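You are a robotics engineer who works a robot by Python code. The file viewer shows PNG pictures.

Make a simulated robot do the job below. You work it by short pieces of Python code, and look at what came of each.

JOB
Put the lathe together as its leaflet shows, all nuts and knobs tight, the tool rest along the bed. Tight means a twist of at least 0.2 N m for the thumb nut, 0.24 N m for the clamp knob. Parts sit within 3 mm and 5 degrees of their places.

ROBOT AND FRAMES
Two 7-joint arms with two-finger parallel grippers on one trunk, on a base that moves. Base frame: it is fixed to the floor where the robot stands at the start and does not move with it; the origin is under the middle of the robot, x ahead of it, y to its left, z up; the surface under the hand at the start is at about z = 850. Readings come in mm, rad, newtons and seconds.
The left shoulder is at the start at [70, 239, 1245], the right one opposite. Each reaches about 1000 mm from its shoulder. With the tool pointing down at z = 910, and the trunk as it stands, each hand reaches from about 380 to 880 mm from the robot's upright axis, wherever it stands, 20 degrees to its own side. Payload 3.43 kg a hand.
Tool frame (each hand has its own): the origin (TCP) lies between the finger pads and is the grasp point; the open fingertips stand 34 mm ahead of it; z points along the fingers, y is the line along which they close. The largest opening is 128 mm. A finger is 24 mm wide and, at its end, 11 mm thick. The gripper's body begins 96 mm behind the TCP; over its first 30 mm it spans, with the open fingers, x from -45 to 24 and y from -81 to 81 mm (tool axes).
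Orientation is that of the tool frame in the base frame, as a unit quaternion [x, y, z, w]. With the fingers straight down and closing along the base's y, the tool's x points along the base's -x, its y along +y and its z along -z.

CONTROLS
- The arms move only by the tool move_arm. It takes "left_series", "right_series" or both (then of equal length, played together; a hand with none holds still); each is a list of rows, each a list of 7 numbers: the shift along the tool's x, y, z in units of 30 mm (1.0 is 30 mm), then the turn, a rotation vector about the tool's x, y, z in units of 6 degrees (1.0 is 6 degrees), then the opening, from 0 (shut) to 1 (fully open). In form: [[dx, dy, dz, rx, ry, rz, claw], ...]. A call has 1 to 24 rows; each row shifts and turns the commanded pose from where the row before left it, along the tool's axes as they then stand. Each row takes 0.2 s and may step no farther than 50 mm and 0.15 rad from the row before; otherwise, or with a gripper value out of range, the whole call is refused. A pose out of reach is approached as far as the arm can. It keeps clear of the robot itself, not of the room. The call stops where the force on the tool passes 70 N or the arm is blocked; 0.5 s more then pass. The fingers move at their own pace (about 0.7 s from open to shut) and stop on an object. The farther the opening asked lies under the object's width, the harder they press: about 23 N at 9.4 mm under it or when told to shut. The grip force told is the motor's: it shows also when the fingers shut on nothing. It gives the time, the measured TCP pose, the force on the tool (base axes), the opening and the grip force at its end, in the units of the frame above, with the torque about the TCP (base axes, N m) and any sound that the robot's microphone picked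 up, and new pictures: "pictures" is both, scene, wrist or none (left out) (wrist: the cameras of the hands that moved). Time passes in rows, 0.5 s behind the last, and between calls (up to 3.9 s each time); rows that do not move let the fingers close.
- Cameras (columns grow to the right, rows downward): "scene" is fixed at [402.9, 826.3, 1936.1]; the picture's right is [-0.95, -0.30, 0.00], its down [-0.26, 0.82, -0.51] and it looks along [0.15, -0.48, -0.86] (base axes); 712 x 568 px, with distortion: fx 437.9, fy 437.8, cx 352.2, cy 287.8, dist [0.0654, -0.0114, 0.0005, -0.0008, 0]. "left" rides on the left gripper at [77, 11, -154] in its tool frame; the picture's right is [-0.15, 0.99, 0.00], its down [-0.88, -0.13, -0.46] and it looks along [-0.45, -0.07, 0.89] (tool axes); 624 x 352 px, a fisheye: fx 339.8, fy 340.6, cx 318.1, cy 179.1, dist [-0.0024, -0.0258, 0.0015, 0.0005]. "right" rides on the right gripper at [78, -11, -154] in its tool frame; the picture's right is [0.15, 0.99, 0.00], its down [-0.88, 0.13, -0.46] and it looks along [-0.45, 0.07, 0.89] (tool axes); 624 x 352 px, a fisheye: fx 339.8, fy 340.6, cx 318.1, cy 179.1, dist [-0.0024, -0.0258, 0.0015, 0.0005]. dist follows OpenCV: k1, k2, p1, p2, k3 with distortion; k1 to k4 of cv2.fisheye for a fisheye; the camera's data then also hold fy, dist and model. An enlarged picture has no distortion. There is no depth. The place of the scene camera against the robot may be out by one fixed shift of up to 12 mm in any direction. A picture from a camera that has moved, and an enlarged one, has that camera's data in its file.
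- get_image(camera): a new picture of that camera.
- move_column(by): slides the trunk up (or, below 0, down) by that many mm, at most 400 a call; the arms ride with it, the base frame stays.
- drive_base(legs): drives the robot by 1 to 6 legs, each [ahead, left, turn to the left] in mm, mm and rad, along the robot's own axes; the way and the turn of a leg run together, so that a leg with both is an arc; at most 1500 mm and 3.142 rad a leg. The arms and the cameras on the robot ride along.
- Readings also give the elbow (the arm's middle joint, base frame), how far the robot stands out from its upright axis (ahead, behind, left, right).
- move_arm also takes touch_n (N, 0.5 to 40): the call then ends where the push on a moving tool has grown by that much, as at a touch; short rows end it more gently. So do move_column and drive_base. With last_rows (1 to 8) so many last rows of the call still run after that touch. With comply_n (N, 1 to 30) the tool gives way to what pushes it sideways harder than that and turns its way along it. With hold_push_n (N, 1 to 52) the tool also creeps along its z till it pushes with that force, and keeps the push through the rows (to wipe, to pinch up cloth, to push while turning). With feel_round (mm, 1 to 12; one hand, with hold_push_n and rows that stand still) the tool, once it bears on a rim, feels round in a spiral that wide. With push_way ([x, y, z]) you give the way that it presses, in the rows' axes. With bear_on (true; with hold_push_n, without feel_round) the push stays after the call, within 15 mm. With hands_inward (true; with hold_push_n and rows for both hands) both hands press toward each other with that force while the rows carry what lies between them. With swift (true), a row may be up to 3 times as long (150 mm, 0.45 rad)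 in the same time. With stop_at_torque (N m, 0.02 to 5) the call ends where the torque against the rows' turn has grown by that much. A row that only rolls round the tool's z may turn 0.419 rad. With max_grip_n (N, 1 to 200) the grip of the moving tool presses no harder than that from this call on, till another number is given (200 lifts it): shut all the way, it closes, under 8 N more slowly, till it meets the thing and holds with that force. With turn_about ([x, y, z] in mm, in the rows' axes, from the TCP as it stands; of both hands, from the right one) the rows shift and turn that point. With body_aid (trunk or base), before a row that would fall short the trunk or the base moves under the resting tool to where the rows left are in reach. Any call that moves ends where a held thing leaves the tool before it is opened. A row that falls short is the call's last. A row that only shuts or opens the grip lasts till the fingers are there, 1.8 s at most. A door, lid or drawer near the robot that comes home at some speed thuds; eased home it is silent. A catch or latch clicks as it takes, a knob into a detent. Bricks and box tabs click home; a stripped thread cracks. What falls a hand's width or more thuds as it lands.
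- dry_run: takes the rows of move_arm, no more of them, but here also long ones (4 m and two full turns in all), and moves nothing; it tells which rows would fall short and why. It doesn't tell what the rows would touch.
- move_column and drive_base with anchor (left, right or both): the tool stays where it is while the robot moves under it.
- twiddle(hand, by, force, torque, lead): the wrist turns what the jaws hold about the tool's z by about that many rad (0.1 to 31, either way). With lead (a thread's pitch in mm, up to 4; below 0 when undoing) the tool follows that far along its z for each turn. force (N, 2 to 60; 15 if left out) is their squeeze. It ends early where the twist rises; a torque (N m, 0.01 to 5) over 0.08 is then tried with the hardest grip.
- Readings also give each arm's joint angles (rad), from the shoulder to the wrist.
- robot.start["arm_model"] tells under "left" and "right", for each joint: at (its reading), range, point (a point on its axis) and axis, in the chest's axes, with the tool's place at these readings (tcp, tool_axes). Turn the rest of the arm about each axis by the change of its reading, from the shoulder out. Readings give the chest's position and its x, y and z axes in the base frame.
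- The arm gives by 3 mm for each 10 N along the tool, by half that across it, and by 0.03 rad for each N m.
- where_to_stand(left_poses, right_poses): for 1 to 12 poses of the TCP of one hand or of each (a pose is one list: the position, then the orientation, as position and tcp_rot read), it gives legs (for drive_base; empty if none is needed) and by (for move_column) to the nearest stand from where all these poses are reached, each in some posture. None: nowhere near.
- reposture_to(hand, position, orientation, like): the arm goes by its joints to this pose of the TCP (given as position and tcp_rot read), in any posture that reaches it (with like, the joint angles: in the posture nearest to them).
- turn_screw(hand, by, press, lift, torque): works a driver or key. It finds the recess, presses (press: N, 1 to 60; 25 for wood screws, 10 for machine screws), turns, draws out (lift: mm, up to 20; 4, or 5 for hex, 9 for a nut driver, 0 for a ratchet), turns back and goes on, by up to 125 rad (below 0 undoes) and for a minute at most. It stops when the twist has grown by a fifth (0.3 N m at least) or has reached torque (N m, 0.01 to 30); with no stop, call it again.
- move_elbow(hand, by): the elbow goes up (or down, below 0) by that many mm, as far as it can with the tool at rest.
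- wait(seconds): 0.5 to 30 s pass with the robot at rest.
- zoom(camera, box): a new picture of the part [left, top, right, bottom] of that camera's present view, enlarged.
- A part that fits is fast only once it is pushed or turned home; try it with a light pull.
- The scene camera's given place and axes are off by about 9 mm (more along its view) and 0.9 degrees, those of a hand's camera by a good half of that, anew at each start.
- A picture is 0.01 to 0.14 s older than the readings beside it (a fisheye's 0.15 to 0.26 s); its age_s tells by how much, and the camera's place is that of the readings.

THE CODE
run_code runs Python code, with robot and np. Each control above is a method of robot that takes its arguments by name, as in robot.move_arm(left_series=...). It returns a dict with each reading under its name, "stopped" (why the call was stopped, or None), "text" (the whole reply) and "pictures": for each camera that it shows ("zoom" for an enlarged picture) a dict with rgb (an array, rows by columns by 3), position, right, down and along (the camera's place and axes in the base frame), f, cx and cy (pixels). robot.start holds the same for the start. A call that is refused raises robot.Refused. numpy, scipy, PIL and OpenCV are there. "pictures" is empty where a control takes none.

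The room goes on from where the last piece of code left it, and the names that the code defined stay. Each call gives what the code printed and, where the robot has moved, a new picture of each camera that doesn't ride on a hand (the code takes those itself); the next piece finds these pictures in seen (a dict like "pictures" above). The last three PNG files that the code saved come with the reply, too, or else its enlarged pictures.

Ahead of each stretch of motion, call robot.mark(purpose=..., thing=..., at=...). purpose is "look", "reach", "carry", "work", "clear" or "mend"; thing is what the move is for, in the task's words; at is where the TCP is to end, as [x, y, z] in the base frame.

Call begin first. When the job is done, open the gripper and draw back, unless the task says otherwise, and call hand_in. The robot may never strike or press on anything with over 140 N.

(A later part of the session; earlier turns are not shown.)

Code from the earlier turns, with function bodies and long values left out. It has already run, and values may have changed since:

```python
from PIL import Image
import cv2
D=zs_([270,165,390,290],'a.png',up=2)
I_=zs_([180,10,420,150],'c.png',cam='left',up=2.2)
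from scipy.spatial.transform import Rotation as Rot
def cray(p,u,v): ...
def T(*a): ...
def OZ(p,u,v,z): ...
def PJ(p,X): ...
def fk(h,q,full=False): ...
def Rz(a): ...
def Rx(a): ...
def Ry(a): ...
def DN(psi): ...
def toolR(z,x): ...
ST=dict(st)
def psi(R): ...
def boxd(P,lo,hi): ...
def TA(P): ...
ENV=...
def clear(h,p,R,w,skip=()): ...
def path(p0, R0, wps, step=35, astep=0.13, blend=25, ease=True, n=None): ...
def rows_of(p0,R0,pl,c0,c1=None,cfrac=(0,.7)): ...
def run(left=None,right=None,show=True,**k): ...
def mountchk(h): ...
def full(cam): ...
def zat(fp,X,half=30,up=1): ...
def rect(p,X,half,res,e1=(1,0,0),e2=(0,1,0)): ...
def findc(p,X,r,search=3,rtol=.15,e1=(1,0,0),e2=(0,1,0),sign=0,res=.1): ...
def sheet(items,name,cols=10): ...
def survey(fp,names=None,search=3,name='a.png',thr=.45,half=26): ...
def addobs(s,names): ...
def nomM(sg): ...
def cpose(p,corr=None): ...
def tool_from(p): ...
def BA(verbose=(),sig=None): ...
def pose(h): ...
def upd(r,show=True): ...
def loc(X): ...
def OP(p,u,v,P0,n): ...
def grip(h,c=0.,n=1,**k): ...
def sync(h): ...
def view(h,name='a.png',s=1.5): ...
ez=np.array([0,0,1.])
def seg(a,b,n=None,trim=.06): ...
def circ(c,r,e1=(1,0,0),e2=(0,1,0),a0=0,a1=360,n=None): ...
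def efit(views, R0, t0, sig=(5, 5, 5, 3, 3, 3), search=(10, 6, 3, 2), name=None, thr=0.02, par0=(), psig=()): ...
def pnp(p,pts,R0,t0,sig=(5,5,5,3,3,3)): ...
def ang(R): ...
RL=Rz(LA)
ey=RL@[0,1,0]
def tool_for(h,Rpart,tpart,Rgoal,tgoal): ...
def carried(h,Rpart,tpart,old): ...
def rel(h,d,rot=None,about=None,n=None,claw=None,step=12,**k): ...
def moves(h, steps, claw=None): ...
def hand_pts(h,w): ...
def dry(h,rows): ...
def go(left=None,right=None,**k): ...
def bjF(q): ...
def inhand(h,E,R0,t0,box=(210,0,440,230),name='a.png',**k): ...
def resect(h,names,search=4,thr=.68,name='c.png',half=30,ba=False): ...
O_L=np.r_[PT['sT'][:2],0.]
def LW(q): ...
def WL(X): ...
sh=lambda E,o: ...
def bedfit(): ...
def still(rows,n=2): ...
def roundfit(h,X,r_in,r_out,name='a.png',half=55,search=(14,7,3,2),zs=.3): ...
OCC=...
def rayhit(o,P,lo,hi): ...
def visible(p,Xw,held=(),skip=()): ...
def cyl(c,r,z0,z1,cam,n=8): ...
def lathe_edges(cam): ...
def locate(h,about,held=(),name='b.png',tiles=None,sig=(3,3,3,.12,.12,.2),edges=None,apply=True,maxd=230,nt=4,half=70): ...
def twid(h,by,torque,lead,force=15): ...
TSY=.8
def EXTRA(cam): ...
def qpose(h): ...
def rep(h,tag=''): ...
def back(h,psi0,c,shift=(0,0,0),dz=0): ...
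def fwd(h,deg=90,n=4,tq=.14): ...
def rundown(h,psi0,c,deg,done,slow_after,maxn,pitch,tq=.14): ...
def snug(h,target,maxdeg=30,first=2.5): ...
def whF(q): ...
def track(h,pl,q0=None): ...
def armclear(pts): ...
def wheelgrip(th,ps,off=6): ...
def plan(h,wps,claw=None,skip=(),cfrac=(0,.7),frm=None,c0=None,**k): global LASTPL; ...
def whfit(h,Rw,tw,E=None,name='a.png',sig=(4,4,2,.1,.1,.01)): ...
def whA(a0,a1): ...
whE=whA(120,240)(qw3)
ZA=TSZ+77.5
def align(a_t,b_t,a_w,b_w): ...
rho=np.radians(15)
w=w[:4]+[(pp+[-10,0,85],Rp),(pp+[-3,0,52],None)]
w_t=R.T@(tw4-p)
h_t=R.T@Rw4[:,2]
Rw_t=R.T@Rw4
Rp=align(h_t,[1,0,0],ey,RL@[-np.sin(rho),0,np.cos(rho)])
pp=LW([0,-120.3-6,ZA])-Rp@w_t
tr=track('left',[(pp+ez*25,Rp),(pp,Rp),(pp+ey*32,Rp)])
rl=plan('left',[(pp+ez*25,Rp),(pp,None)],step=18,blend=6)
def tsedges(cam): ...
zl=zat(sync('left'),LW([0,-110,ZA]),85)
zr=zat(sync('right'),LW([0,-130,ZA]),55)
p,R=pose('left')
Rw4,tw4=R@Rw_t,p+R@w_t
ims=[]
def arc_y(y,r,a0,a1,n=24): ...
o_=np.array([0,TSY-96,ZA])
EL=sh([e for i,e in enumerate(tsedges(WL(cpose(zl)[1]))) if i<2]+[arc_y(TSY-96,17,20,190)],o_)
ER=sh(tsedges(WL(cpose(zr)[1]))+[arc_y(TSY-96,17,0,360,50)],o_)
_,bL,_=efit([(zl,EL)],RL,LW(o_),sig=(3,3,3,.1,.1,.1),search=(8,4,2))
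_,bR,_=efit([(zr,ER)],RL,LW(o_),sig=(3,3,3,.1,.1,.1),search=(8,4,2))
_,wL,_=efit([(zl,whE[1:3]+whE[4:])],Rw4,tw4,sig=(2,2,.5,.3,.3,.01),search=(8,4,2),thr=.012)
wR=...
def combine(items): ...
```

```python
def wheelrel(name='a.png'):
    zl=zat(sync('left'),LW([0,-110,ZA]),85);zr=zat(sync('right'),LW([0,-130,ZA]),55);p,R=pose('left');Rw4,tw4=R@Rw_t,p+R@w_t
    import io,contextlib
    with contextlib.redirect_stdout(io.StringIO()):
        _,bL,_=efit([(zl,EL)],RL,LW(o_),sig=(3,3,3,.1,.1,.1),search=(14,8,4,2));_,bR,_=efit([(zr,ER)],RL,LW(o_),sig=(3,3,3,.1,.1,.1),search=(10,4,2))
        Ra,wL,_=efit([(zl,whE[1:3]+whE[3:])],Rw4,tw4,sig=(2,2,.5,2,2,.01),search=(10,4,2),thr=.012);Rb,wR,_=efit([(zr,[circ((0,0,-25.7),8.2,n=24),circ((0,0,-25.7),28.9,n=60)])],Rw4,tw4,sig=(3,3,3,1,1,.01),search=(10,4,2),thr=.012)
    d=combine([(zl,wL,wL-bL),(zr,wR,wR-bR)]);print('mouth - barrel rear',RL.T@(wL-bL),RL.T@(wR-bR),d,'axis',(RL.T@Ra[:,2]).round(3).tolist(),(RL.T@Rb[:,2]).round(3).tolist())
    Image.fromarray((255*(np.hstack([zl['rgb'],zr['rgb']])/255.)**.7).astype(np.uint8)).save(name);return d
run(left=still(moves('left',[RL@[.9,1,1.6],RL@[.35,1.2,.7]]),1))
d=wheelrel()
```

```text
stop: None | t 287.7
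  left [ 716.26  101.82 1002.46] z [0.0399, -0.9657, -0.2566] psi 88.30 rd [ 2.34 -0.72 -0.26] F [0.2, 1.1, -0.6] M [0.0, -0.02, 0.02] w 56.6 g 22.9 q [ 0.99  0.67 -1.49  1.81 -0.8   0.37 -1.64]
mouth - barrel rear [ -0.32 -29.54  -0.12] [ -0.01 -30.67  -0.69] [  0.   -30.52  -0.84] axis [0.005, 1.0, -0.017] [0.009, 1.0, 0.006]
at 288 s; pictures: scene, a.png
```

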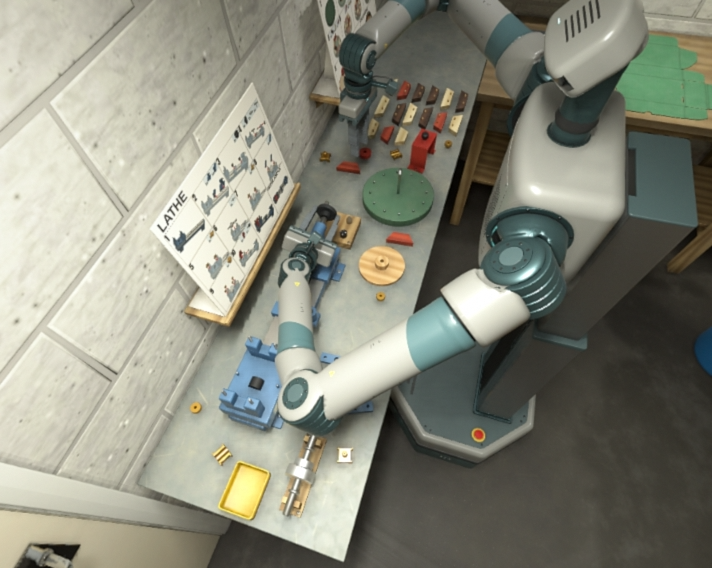

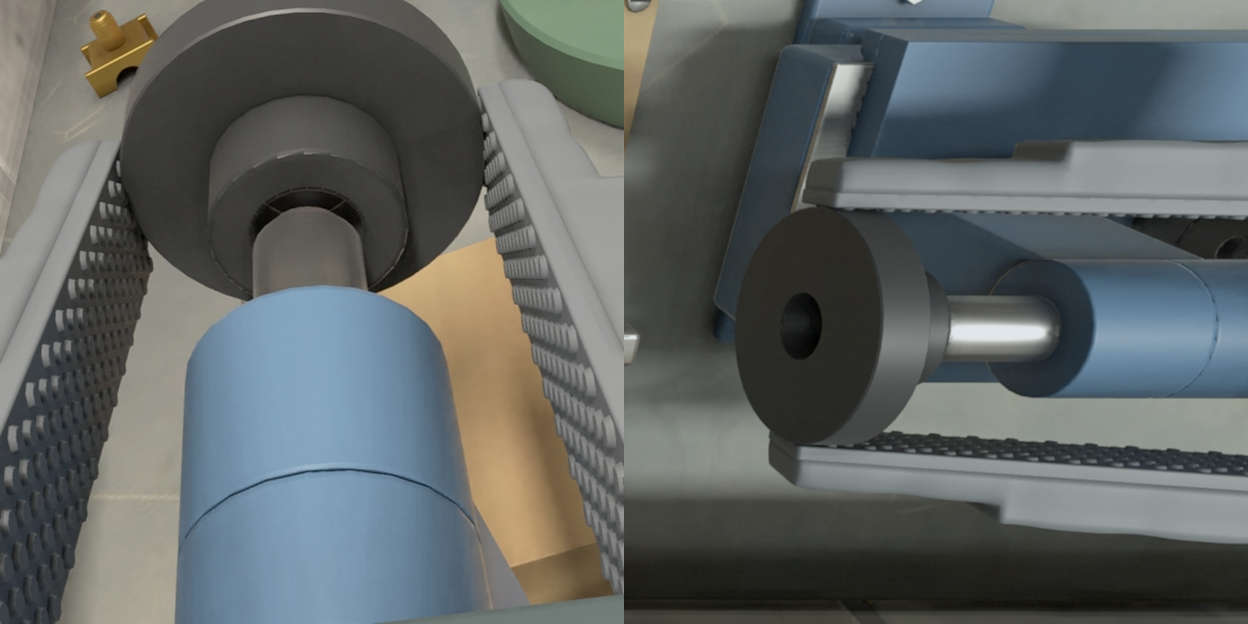

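```python
robot.mark(purpose='work',thing='handwheel',at=(pose('left')[0]+ey*30).tolist())
run(left=moves('left',[RL@[0,1.5,.5]]+[ey*2]*4+[ey*3]*7),touch_n=6)
d=wheelrel()
```

```text
stop: None | t 290.5
  left [ 718.09  131.09 1001.75] z [0.0389, -0.9671, -0.2513] psi 88.33 rd [ 0.61 -0.99 -0.35] F [-1.5, -2.6, -0.1] M [-0.01, -0.03, 0.02] w 56.6 g 23.2 q [ 0.96  0.73 -1.46  1.81 -0.74  0.42 -1.71]
mouth - barrel rear [0.06 0.82 0.37] [ 0.87  0.25 -0.93] [ 0.49 -0.22 -0.4 ] axis [0.01, 0.999, -0.036] [0.011, 1.0, -0.001]
at 291 s; pictures: scene, a.png
```

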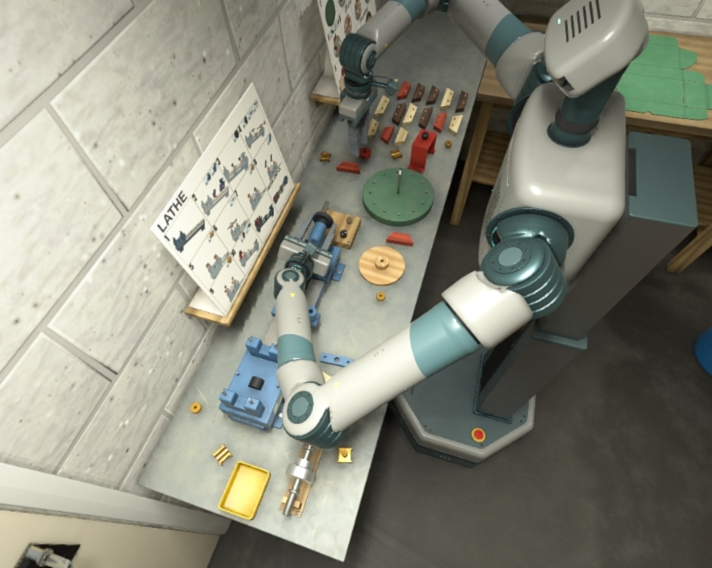

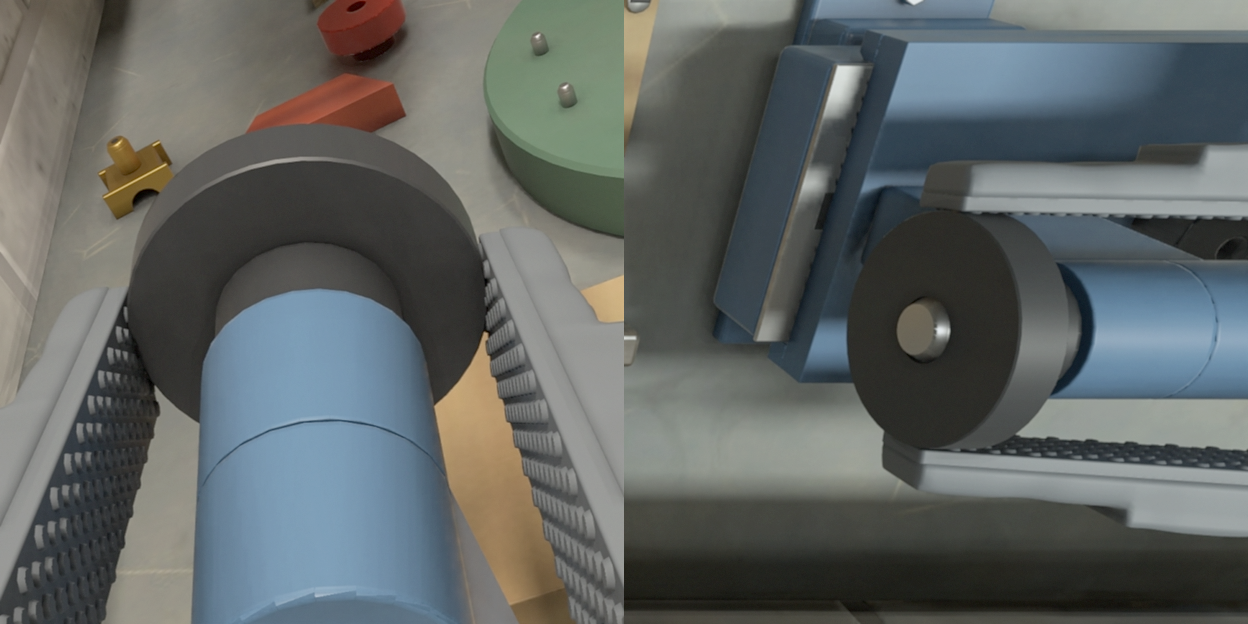

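```python
y0=qpose('left')[0]
r=run(left=moves('left',[ey*1.2]*6),touch_n=14);print(r['text'][-200:])
d=wheelrel()
r=run(left=still(moves('left',[-ey*.8]*3),2))
d=wheelrel()
```

```text
stop: None | t 291.9
  left [ 718.11  131.33 1002.01] z [0.0393, -0.9671, -0.2515] psi 88.36 rd [ 0.59 -1.03 -0.41] F [0.3, -14.7, -3.1] M [0.11, 0.07, 0.07] w 56.6 g 23.3 q [ 0.96  0.73 -1.45  1.81 -0.74  0.43 -1.72]
x, y, heading: [179.8, 141.8, -0.003]
stands out: [604.0, 299.0, 574.0, 637.0]
chest position: [184.5, 137.9, 1329.5]
chest axes: [[1.0, -0.0031, -0.004], [0.0031, 1.0, 0.0023], [0.004, -0.0023, 1.0]]
mouth - barrel rear [0.06 1.59 0.46] [ 0.68  0.67 -0.51] [ 0.48  0.52 -0.33] axis [0.011, 0.999, -0.035] [0.007, 1.0, -0.002]
stop: None | t 293.0
  left [ 718.13  131.47 1002.04] z [0.0382, -0.9669, -0.2522] psi 88.28 rd [ 0.57 -1.07 -0.34] F [0.7, -11.6, -2.0] M [0.05, 0.01, 0.05] w 56.5 g 22.8 q [ 0.96  0.73 -1.45  1.81 -0.74  0.43 -1.71]
   left_mean force: [0.38, -12.28, -1.14] / right_mean force: [0.1, -0.15, 0.14]
mouth - barrel rear [0.03 1.7  0.57] [ 0.82  1.06 -0.79] [ 0.46  0.6  -0.26] axis [0.005, 0.999, -0.031] [0.006, 1.0, 0.002]
at 293 s; pictures: scene, a.png
```

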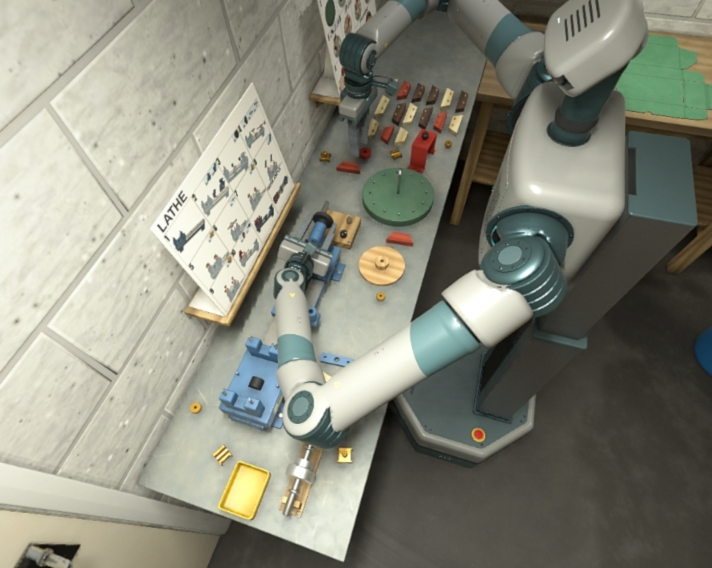

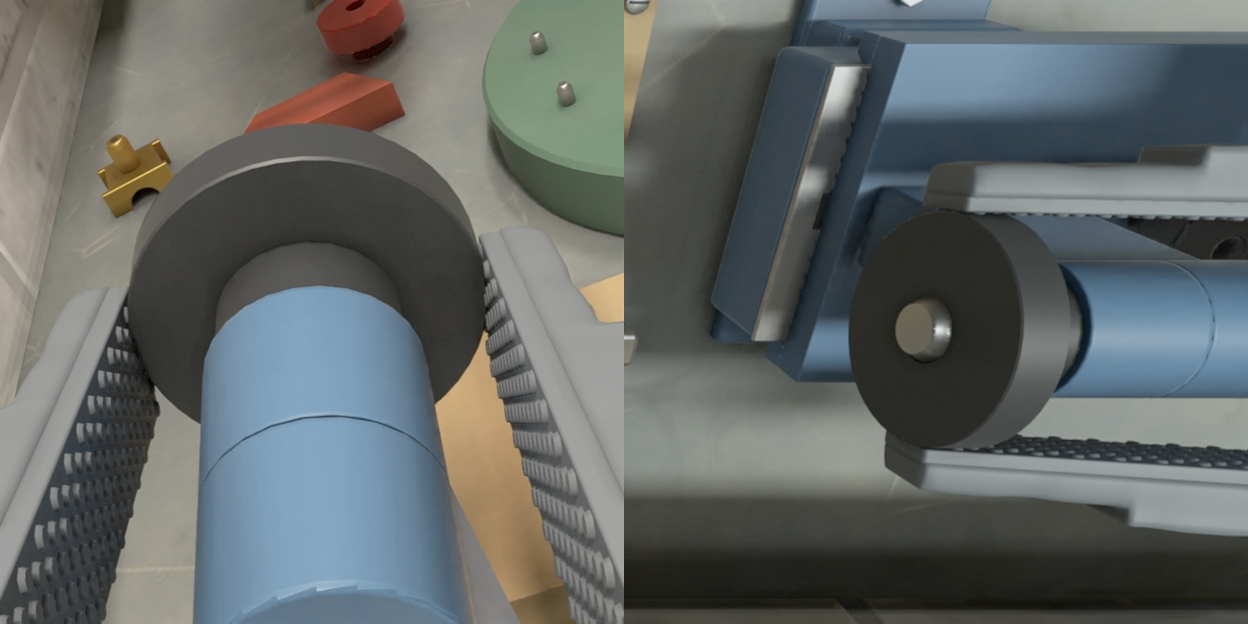

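```python
r=run(left=still(moves('left',[-ey*1.7]*5),2))
d=wheelrel()
```

```text
stop: None | t 294.5
  left [ 718.94  129.74 1003.61] z [0.039, -0.9677, -0.2491] psi 88.34 rd [-0.84 -0.14 -2.21] F [0.1, -1.0, -0.7] M [0.02, 0.01, 0.03] w 56.5 g 22.6 q [ 0.96  0.73 -1.46  1.81 -0.74  0.42 -1.71]
   left_mean force: [-0.14, -0.18, -1.33] / right_mean force: [0.2, -0.5, -0.13]
mouth - barrel rear [-0.19  0.69  0.39] [ 0.44 -0.42 -0.14] [ 0.28 -0.31 -0.28] axis [0.001, 0.999, -0.04] [0.001, 1.0, 0.001]
at 295 s; pictures: scene, a.png
```

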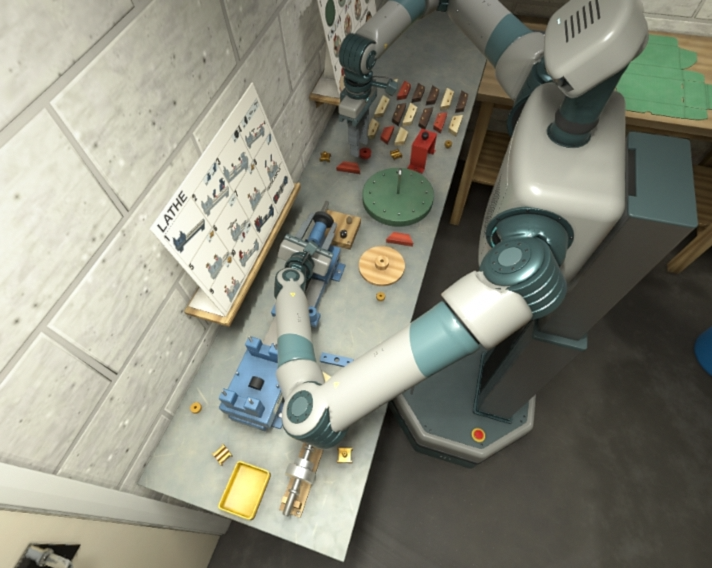

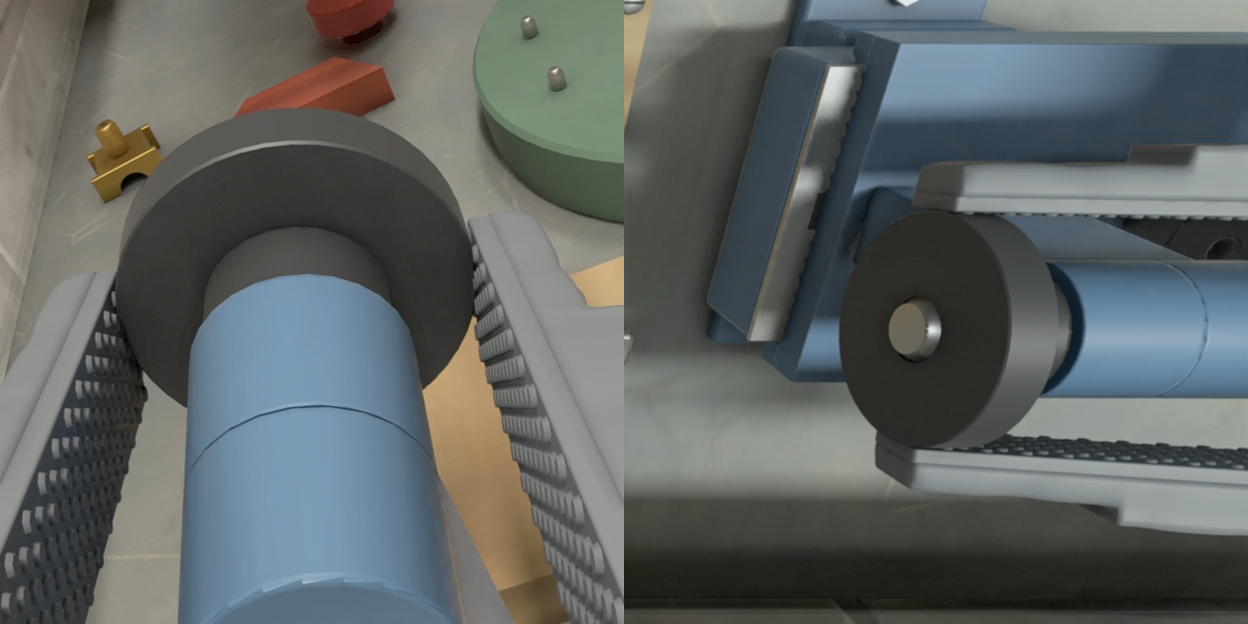

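```python
r=run(left=still(moves('left',[-ey*1.5]*2),3))
d=wheelrel()
```

```text
stop: None | t 295.6
  left [ 718.65  127.04 1002.87] z [0.0387, -0.9672, -0.2511] psi 88.28 rd [ 0.05 -1.54 -0.47] F [-0.4, 1.4, -0.5] M [0.03, 0.01, 0.01] w 56.5 g 22.8 q [ 0.96  0.72 -1.46  1.81 -0.75  0.41 -1.7 ]
   left_mean force: [-1.01, 0.47, -0.01] / right_mean force: [-0.12, -0.15, 0.04]
mouth - barrel rear [ 0.11 -3.5   0.34] [ 0.04 -5.51  0.55] [ 0.44 -4.6  -0.44] axis [0.006, 1.0, -0.024] [0.002, 1.0, -0.0]
at 296 s; pictures: scene, a.png
```

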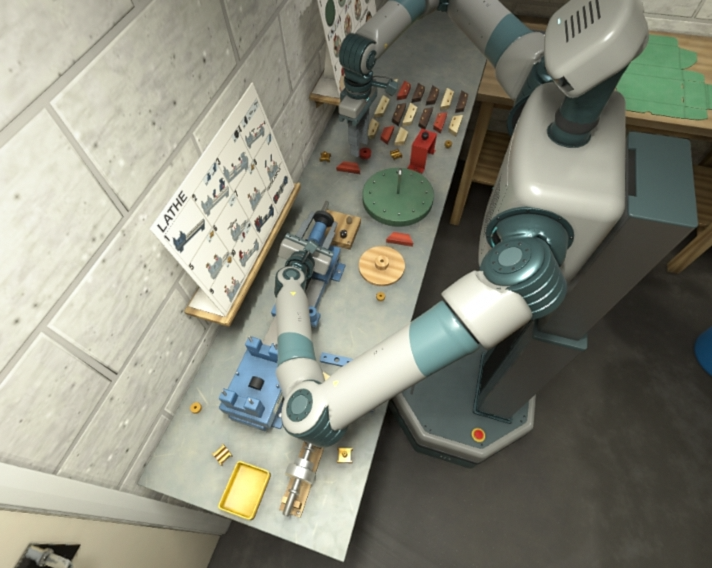

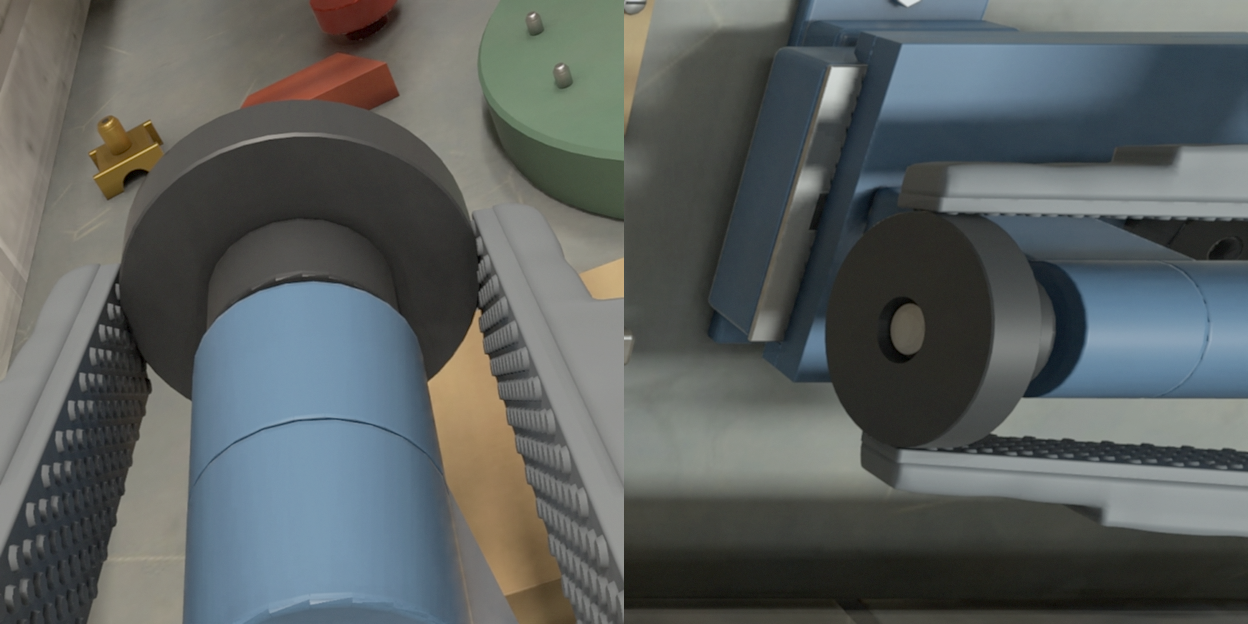

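```python
r=run(left=still(moves('left',[ey*2]*9),1),touch_n=27);print([l for l in r['text'].split('\n') if 'sound' in l or 'click' in l or 'hear' in l])
d=wheelrel()
```

```text
stop: None | t 298.1
  left [ 716.41  135.76 1003.06] z [0.0347, -0.9682, -0.2479] psi 88.17 rd [ 2.09 -0.86 -0.06] F [0.8, -15.1, -1.2] M [0.01, 0.07, 0.01] w 56.5 g 23.3 q [ 0.95  0.74 -1.44  1.81 -0.74  0.44 -1.72]
[]
mouth - barrel rear [-0.83  4.02  1.72] [-1.32  6.92  3.14] [-1.49  6.44  3.52] axis [-0.016, 0.999, -0.048] [0.006, 1.0, -0.019]
at 298 s; pictures: scene, a.png
```

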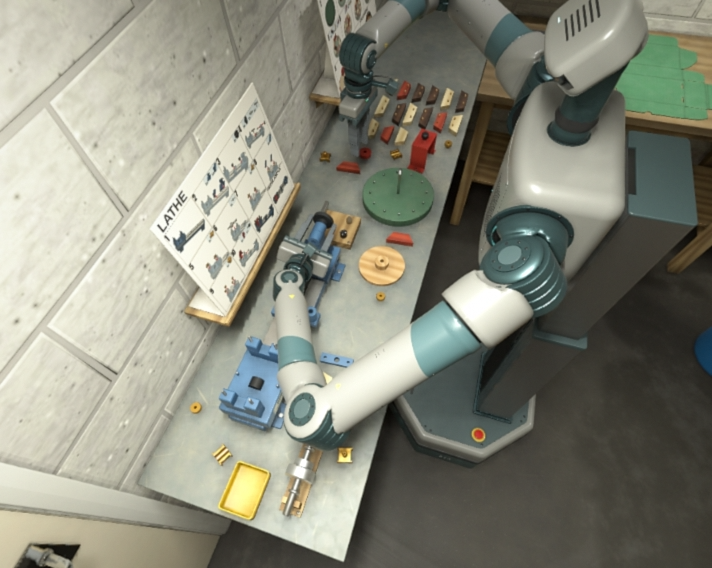

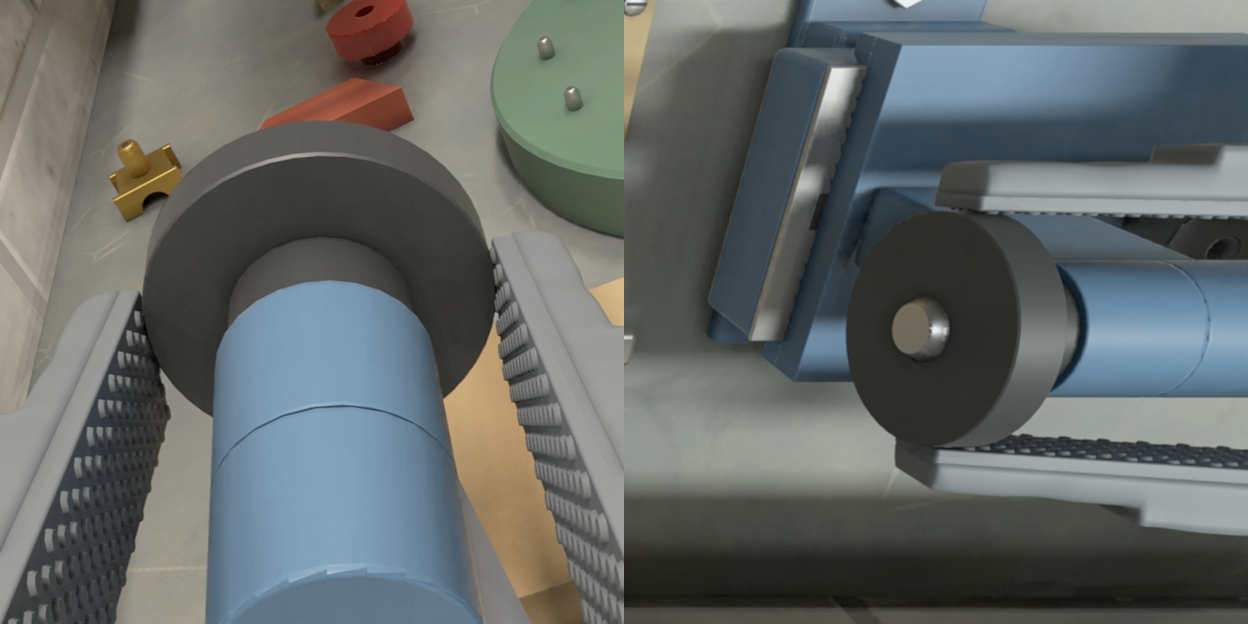

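```python
def wheelR(name='a.png'):
    zr=zat(sync('right'),LW([0,-112,ZA]),36)
    _,bR,_=efit([(zr,ER[:2]+ER[4:])],RL,LW(o_),sig=(3,3,3,.1,.1,.1),search=(18,10,4,2))
    E=[circ((0,0,0),8.2,(1,0,0),(0,0,1),n=24),circ((0,0,0),28.9,(1,0,0),(0,0,1),n=70),circ((0,10,0),28.9,(1,0,0),(0,0,1),60,170,n=20)]
    _,wR,_=efit([(zr,E)],RL,bR-ey*25,sig=(.3,4,.3,.5,.1,.5),search=(18,10,4,2),thr=.012,name=name)
    print('back face - barrel rear',RL.T@(wR-bR));return zr,bR
zr,bR=wheelR()
```

```text
fit d [ 0.45 -0.4   1.37  0.01 -0.   -0.02] par [] n 42 / 82 med 0.02 in1 0.98
fit d [ 0.08 -0.33  0.19 -0.25 -0.   -0.11] par [] n 105 / 114 med 0.31 in1 0.89
back face - barrel rear [  0.08 -25.33   0.19]
at 298 s; pictures: a.png
```

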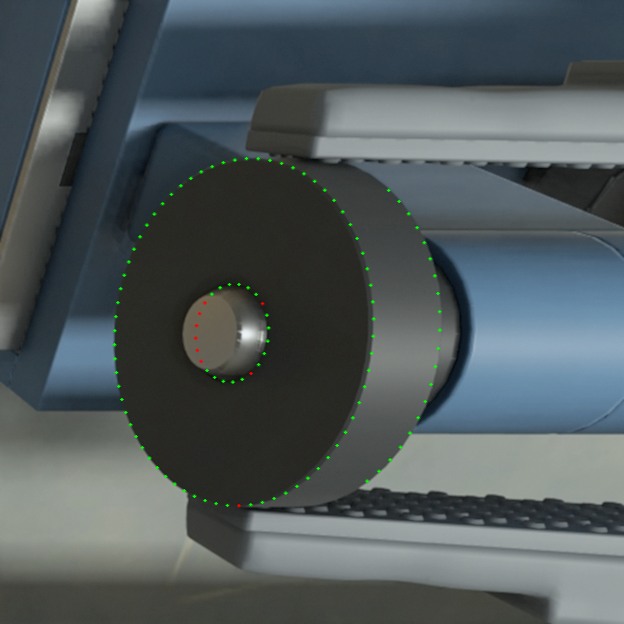

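```python
ENV['wheel']=([686,110,970],[744,137,1028]);OCC['wheel']=([-29,-121,970],[29,-96,1028])
s=survey(sync('right'),['gp5','gp6','gp7','gp8','gp9','redk'],name='c.png');addobs(s,[n for n in s if s[n][3]>.75])
Cz=zat(sync('right'),[700,15,890],55,up=1.6);Image.fromarray((255*(Cz['rgb']/255.)**.75).astype(np.uint8)).resize((998,998),Image.BICUBIC).save('a.png')
Cs=zat(full('scene'),[690,15,890],16,up=1.3);Image.fromarray(Cs['rgb']).resize((926,742),Image.BICUBIC).save('b.png')
BA(['dcTip','wbs','sT','sB','sNF','sNB','sFB','pB','pF'])
```

```text
gp5 [ 0.2 -1. ] r 1.4 s 0.71 | gp6 [ 0.4 -0.9] r 1.4 s 0.77 | gp7 [ 0.5 -0.8] r 1.4 s 0.79 | gp8 [ 0.3 -0.7] r 1.4 s 0.81 | gp9 [ 0.1 -0.6] r 1.4 s 0.83 | redk [ 0.8 -1. ] r 5.4 s 0.78 | 
scene [ 6.62 -4.81 -1.01] [ 0.5  -0.67  1.35] sd [1.94 1.72 2.03] [0.08 0.09 0.07]
left [0.99 2.93 5.44] [ 0.17 -0.11  0.24] sd [0.51 0.69 1.43] [0.1  0.08 0.07]
right [-0.85 -1.99 -3.24] [-0.12  0.2  -0.13] sd [0.47 0.69 1.42] [0.08 0.07 0.07]
cost 44.4 f [-0.44  0.69 -0.1 ] m [ 0.02  0.07  0.07 -0.22 -0.01 -0.06] fing [0.5 0.8 0.4 0.2 0.7 0.8 0.3 0.2]
  ('right', 0) [ 0.08 -0.24  0.09] [-0.03 -0.01 -0.05] rms 0.70
  ('right', 3) [-0.4   0.   -0.82] [-0.    0.    0.11] rms 0.33
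  ('right', 4) [-0.32 -0.53  0.97] [0.   0.01 0.03] rms 0.33
  ('right', 6) [0.32 0.05 0.08] [ 0.   -0.01 -0.  ] rms 0.04
  ('right', 10) [ 0.28  1.41 -0.05] [ 0.02 -0.01 -0.  ] rms 0.08
  ('right', 90) [-0.26  0.31 -0.49] [ 0.01  0.01 -0.03] rms 0.31
big [('sB', ('right', 0), np.float64(2.9))]
  dcTip [679.7  -10.53 902.45]  wbs [658.4   66.07 876.18]  sT [720.   216.18 937.82]  sB [723.42 356.46 938.84]  sNF [ 695.31  497.09 1039.86]  sNB [ 757.17  495.65 1039.58]  sFB [ 760.29  625.56 1039.88]  pB [778.94 560.11 961.89]  pF [676.69 562.48 963.07]
at 298 s; pictures: c.png, a.png, b.png
```

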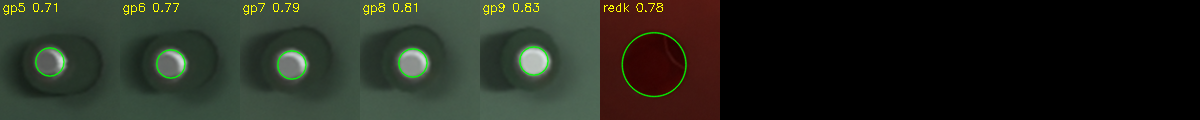

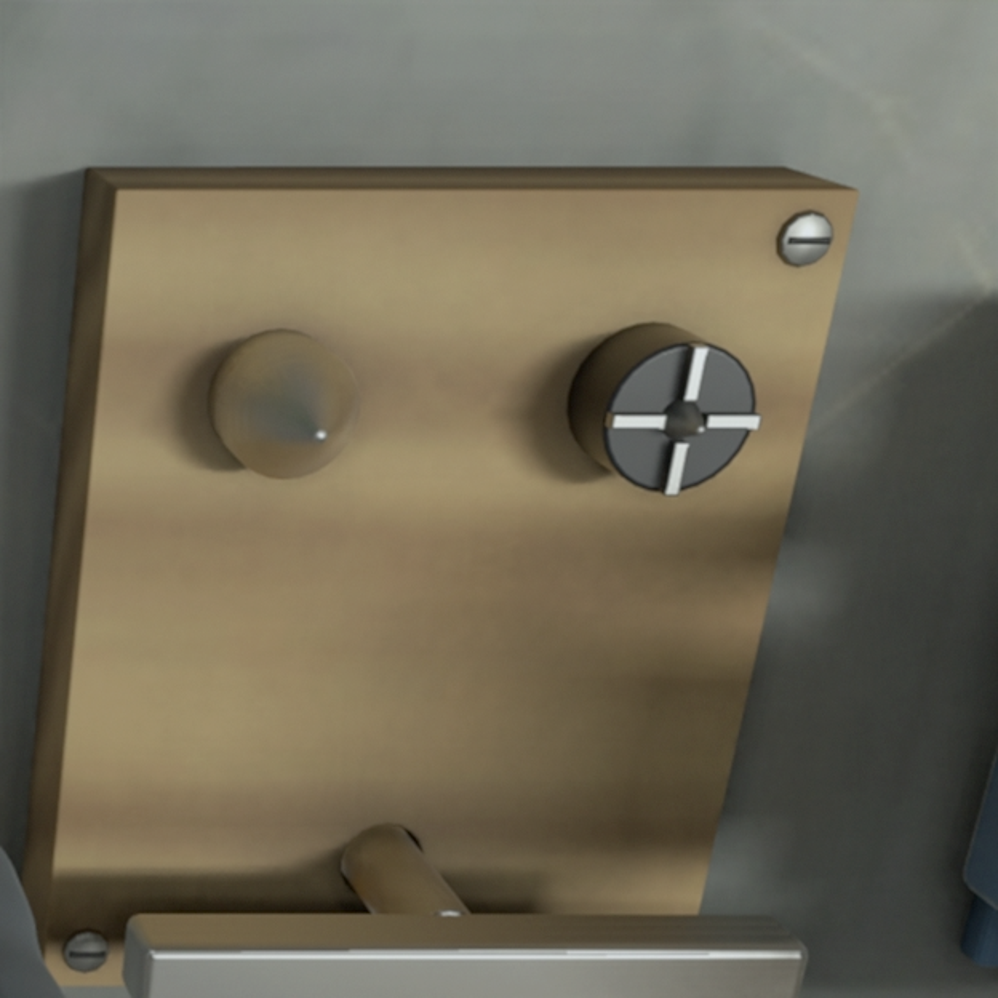

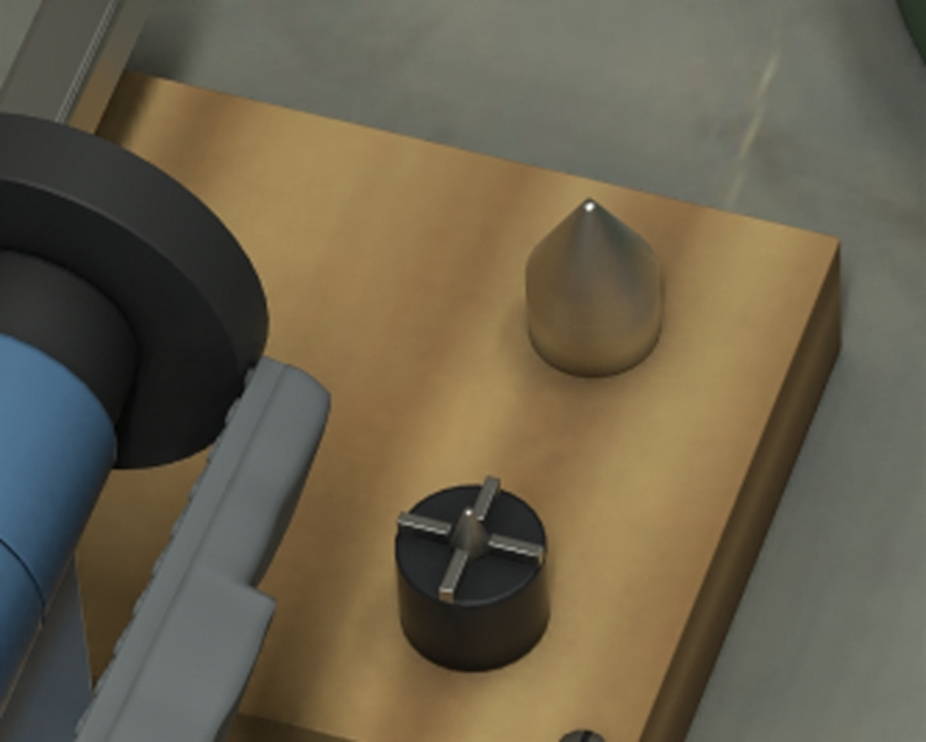

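```python
dc,e=T(Cz,321,436,Cs,589,204,I_,210,695);print('dc tip',dc,e)
sp,e=T(Cz,702,429,Cs,468,511,I_,423,664);print('spur tip',sp,e)
bc,e=T(Cz,117,189,Cs,839,238);print('block corner',bc,e,T(Cz,858,188,D,897,724,I_,517,519))
def onaxis(p,u,v,c):
    t,d=cray(p,u,v);k=((c[:2]-t[:2])@d[:2])/(d[:2]@d[:2]);X=t+d*k;return np.linalg.norm(X[:2]-c[:2]).round(2),X[2].round(2)
print('dc',[onaxis(Cs,*uv,dc) for uv in((526,275),(660,275),(528,322),(661,322))],OZ(Cs,595,377,bc[2])-dc)
print('sp',[onaxis(Cs,*uv,sp) for uv in((396,545),(548,545),(400,607),(550,607))],OZ(Cs,475,671,bc[2])-sp)
print(findc(Cz,np.r_[sp[:2],893],10.5,1.5,rtol=.1)[:3])
print('rest',OZ(Cz,150,955,920),OZ(Cz,805,950,920))
```

```text
dc tip [679.56 -10.23 903.2 ] [0.1  0.02 0.09]
spur tip [680.8   45.73 899.39] [0.06 0.06 0.11]
block corner [649.21 -36.36 875.27] [0.04 0.04] (array([651.45,  73.08, 875.89]), array([0.46, 0.54, 0.87]))
dc [(np.float64(9.7), np.float64(887.98)), (np.float64(10.03), np.float64(886.67)), (np.float64(9.77), np.float64(877.23)), (np.float64(9.94), np.float64(875.91))] [ -2.86   9.03 -27.93]
sp [(np.float64(10.7), np.float64(892.73)), (np.float64(11.14), np.float64(890.59)), (np.float64(10.79), np.float64(878.28)), (np.float64(10.97), np.float64(876.11))] [ -3.06   9.84 -24.12]
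(array([680.6 ,  44.93, 893.  ]), np.float64(10.349999999999998), np.float64(0.5302556066517996))
rest [753.12 -32.08 920.  ] [754.56  66.39 920.  ]
at 298 s; pictures: none, as the robot has not moved
```

```python
ZBL=875.6
def leangrip(c,z0,th,ps,off=2.5):
    R=Rz(ps)@Ry(-th)@DN(0);u=Rz(ps)@[1,0,0];return np.r_[c[:2],z0]-u*off-R@[12,0,34],R
ENV['spur']=([669,50,875],[691,72,900]);ENV['wdisc']=([462,55,850],[598,192,885])
def handdist(pl_,w=40,h='left',o='right'):
    p,R=pose(o);A_=hand_pts(o,ST[o+'_grip_width']);Aw=A_[:,:3]@R.T+p;pts=track(o,[(p,R)])[0][1];Aw=np.vstack([Aw]+[pts[3]+(pts[5]-pts[3])*t for t in np.linspace(0,1,8)]);ra=np.r_[A_[:,3],[55]*8];B_=hand_pts(h,w)
    return [int((np.linalg.norm((B_[:,:3]@R.T+p)[:,None]-Aw[None],axis=2)-ra[None]-B_[:,3:4]).min()) for p,R in pl_]
p,R=pose('left')
for ps in(-15,-30):
    gD,RD=leangrip(dc,ZBL+1,30,ps)
    Rm=R@Rot.from_rotvec(Rot.from_matrix(R.T@RD).as_rotvec()*.6).as_matrix()
    w=[(p+[-8,6,62],None),([655,70,1040],Rm),(gD+[-25,0,85],RD),(gD+ez*32,None)]
    rl=plan('left',w,claw=.27,c0=.56,cfrac=(.3,.7),blend=16,step=32);print(dry('left',rl),handdist(LASTPL))
    print([(n,round(v[0])) for n,v in sorted(clear('left',gD,RD,34).items(),key=lambda x:x[1][0])[:5]])
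```

```text
left 22 rows; clear: [('wheel', 3, 0, [0, -36, 17]), ('barrel', 16, 0, [-12, -36, -8]), ('spur', 18, 21, [12, 29, 34]), ('shelf', 20, 0, [-24, -67, -96])] arm (28, 's1', 0) q [ 1.85 -0.34 -2.36  1.91 -2.21  0.94 -0.81]
True [194, 189, 185, 176, 166, 157, 148, 139, 132, 126, 121, 118, 108, 97, 81, 69, 64, 61, 66, 59, 56, 57]
[('block', 1), ('green', 10), ('spur', 13), ('table', 27), ('wheel', 40)]
left 23 rows; clear: [('wheel', 3, 0, [0, -36, 17]), ('barrel', 16, 0, [-12, -36, -8]), ('spur', 20, 22, [12, 29, 34]), ('shelf', 20, 0, [-24, -67, -96])] arm (28, 's1', 0) q [ 1.73 -0.15 -2.26  1.96 -2.36  0.97 -1.15]
True [194, 189, 185, 177, 167, 158, 149, 140, 133, 127, 122, 119, 116, 112, 98, 87, 80, 77, 77, 75, 70, 67, 68]
[('block', 1), ('spur', 11), ('green', 13), ('table', 27), ('wheel', 28)]
at 298 s; pictures: scene
```

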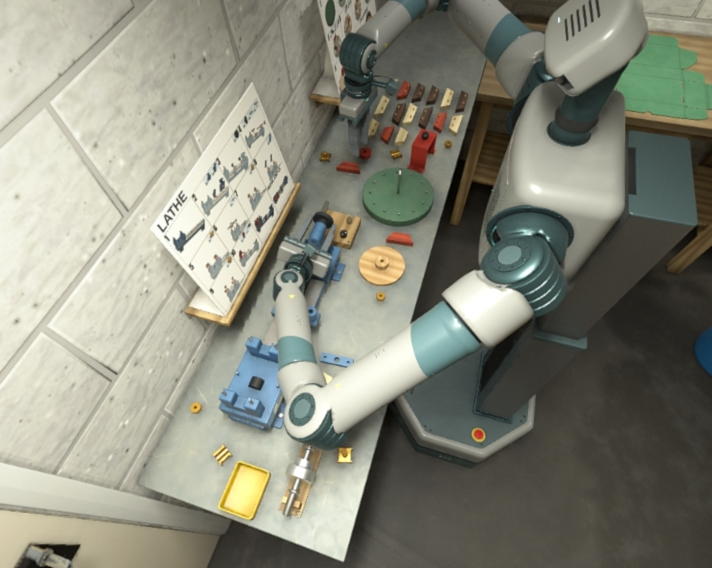

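```python
robot.mark(purpose='clear',thing='handwheel',at=(p+ez*60).tolist())
grip('left',.56,show=False);p,R=pose('left')
w=[(p+[-8,4,62],None),([655,70,1040],Rm),(gD+[-25,0,85],RD),(gD+ez*26,None)]
rl=plan('left',w,claw=.27,cfrac=(.3,.7),blend=16,step=32)
robot.mark(purpose='reach',thing='dead centre',at=gD.tolist())
go(still(rl,1))
wheelR(name='b.png')
Dz=zat(sync('left'),dc-ez*14,45);im=Dz['rgb'].copy()
def cylsil(cam,r,z0,z1,n=10,r1=None):
    # outline of a cylinder about the z axis, cam in the part's axes
    v=-cam[:2];D_=np.linalg.norm(v);v=v/D_;nn=np.array([-v[1],v[0]]);E=[]
    for s_ in(1,-1):
        f=lambda r:s_*r*np.sqrt(1-(r/D_)**2)*nn-v*r*r/D_
        E.append(seg((*f(r),z0),(*f(r if r1 is None else r1),z1),n))
    return E
def dcE(z,R_,t_,q=(9.7,11.5,27.6),shank=None):
    cam=R_.T@(cpose(z)[1]-t_);a=np.degrees(np.arctan2(cam[1],cam[0]))
    E=cylsil(cam,q[0],.5,q[1]-.5)+[circ((0,0,0),q[0],a0=a-75,a1=a+75,n=20)]+cylsil(cam,q[0]*.92,q[1]+1.5,q[2]-3,r1=1.8)
    if shank:E+=cylsil(cam,shank[0],-shank[1]+2,-6)+[circ((0,0,-shank[1]),shank[0]-.5,a0=a-60,a1=a+60,n=14)]
    return E
def draw(z,E,R_,t_,col=(0,255,0),im=None):
    im=(255*(z['rgb']/255.)**.75).astype(np.uint8) if im is None else im
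    for u,v in PJ(z,np.vstack([a for a,b in E])@R_.T+t_):cv2.circle(im,(int(u*16),int(v*16)),16,col,-1,cv2.LINE_AA,4)
    return im
d0=np.r_[dc[:2],ZBL];Image.fromarray(draw(Dz,dcE(Dz,np.eye(3),d0),np.eye(3),d0)).save('a.png')
```

```text
left 23 rows; clear: [('wheel', 3, 0, [0, -36, 17]), ('barrel', 16, 0, [-12, -36, -8]), ('spur', 18, 22, [12, 29, 34]), ('shelf', 20, 0, [-24, -67, -96])] arm (28, 's1', 0) q [ 1.72 -0.17 -2.27  1.95 -2.36  0.96 -1.14]
stop: None | t 305.2
  left [674.56   3.13 937.18] z [0.4398, -0.2455, -0.8639] psi -29.82 rd [-1.16 -1.23  1.22] F [-0.3, 0.2, 0.1] M [0.02, 0.01, -0.02] w 35.4 g 0.0 q [ 1.68 -0.12 -2.24  1.96 -2.39  1.02 -1.18]
fit d [ 1.36  0.19  0.41  0.01  0.   -0.01] par [] n 42 / 82 med 0.06 in1 1.00
fit d [-0.09 -0.53  0.04 -0.14 -0.   -0.09] par [] n 100 / 114 med 0.29 in1 0.83
back face - barrel rear [ -0.09 -25.53   0.04]
at 305 s; pictures: scene, b.png, a.png
```

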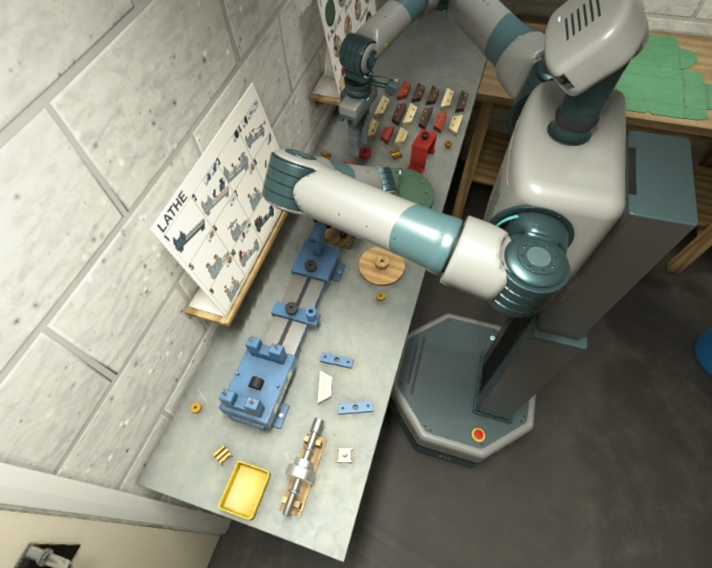

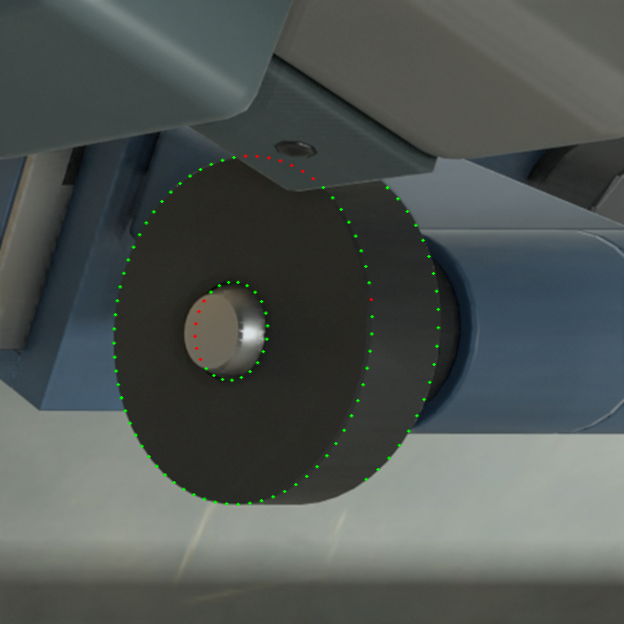

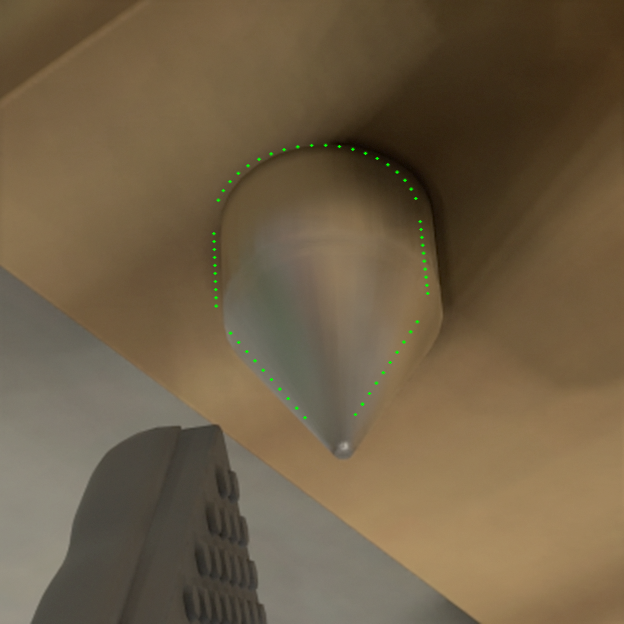

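```python
def dcE(z,R_,t_,q=(10,12,28),shank=None):
    cam=R_.T@(cpose(z)[1]-t_);a=np.degrees(np.arctan2(cam[1],cam[0]));el=np.arctan2(cam[2]-q[1],np.hypot(*cam[:2]))
    E=cylsil(cam,q[0],.5,q[1]-.5)+[circ((0,0,0),q[0],a0=a-75,a1=a+75,n=20)]
    Hc=q[2]-q[1]+.9;b=np.degrees(np.arccos(np.clip(-q[0]/Hc*np.tan(el),-1,1)))
    for s_ in(1,-1):
        u=np.array([np.cos(np.radians(a+s_*b)),np.sin(np.radians(a+s_*b))]);E.append(seg((*(u*q[0]),q[1]),(0,0,q[1]+Hc),10,trim=.12))
    if shank:E+=cylsil(cam,shank[0],-shank[1]+2,-6)+[circ((0,0,-shank[1]),shank[0]-.5,a0=a-60,a1=a+60,n=14)]
    return E
_,d1,qd=efit([(Dz,lambda q:dcE(Dz,np.eye(3),d0,q))],np.eye(3),d0,sig=(3,3,.3,.05,.05,.01),par0=(10,12,28),psig=(.4,1,1),search=(14,8,4,2),thr=.008);print(d1)
gD,RD=leangrip(d1,d1[2]+1,30,-30)
go(still(plan('left',[(gD+ez*12,RD),(gD,None)],step=9,blend=3,skip=['block']),1),touch_n=4)
Dz=zat(sync('left'),d1+ez*10,45)
_,d2,_=efit([(Dz,dcE(Dz,np.eye(3),d1,qd))],np.eye(3),d1,sig=(3,3,1,.05,.05,.01),search=(14,8,4,2),thr=.008,name='a.png');p,R=pose('left');print(d2,R.T@(d2+ez*6-p))
```

```text
fit d [ 0.78  0.54  0.01  0.   -0.   -0.  ] par [ 9.98 12.04 28.45] n 56 / 60 med 0.21 in1 1.00
[680.34  -9.7  875.61]
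left 5 rows; clear: [('spur', 11, 0, [12, 29, 26]), ('green', 13, 4, [0, -29, 34]), ('wheel', 22, 0, [-24, 67, -96]), ('table', 27, 4, [12, 17, 34])] arm (98, 'wheel', 4) q [ 1.62 -0.14 -2.26  1.9  -2.41  1.   -1.19]
stop: None | t 307.0
  left [671.62  -5.38 910.52] z [0.4312, -0.248, -0.8675] psi -29.93 rd [ 1.18 -0.92  0.48] F [-1.0, 0.4, 0.0] M [-0.03, 0.0, -0.01] w 35.4 g 0.0 q [ 1.61 -0.12 -2.22  1.92 -2.4   1.04 -1.23]
fit d [-0.66 -0.82 -1.27 -0.   -0.   -0.  ] par [] n 60 / 60 med 0.22 in1 0.98
[679.68 -10.51 874.34] [ 6.73 -0.44 30.94]
at 307 s; pictures: scene, a.png
```

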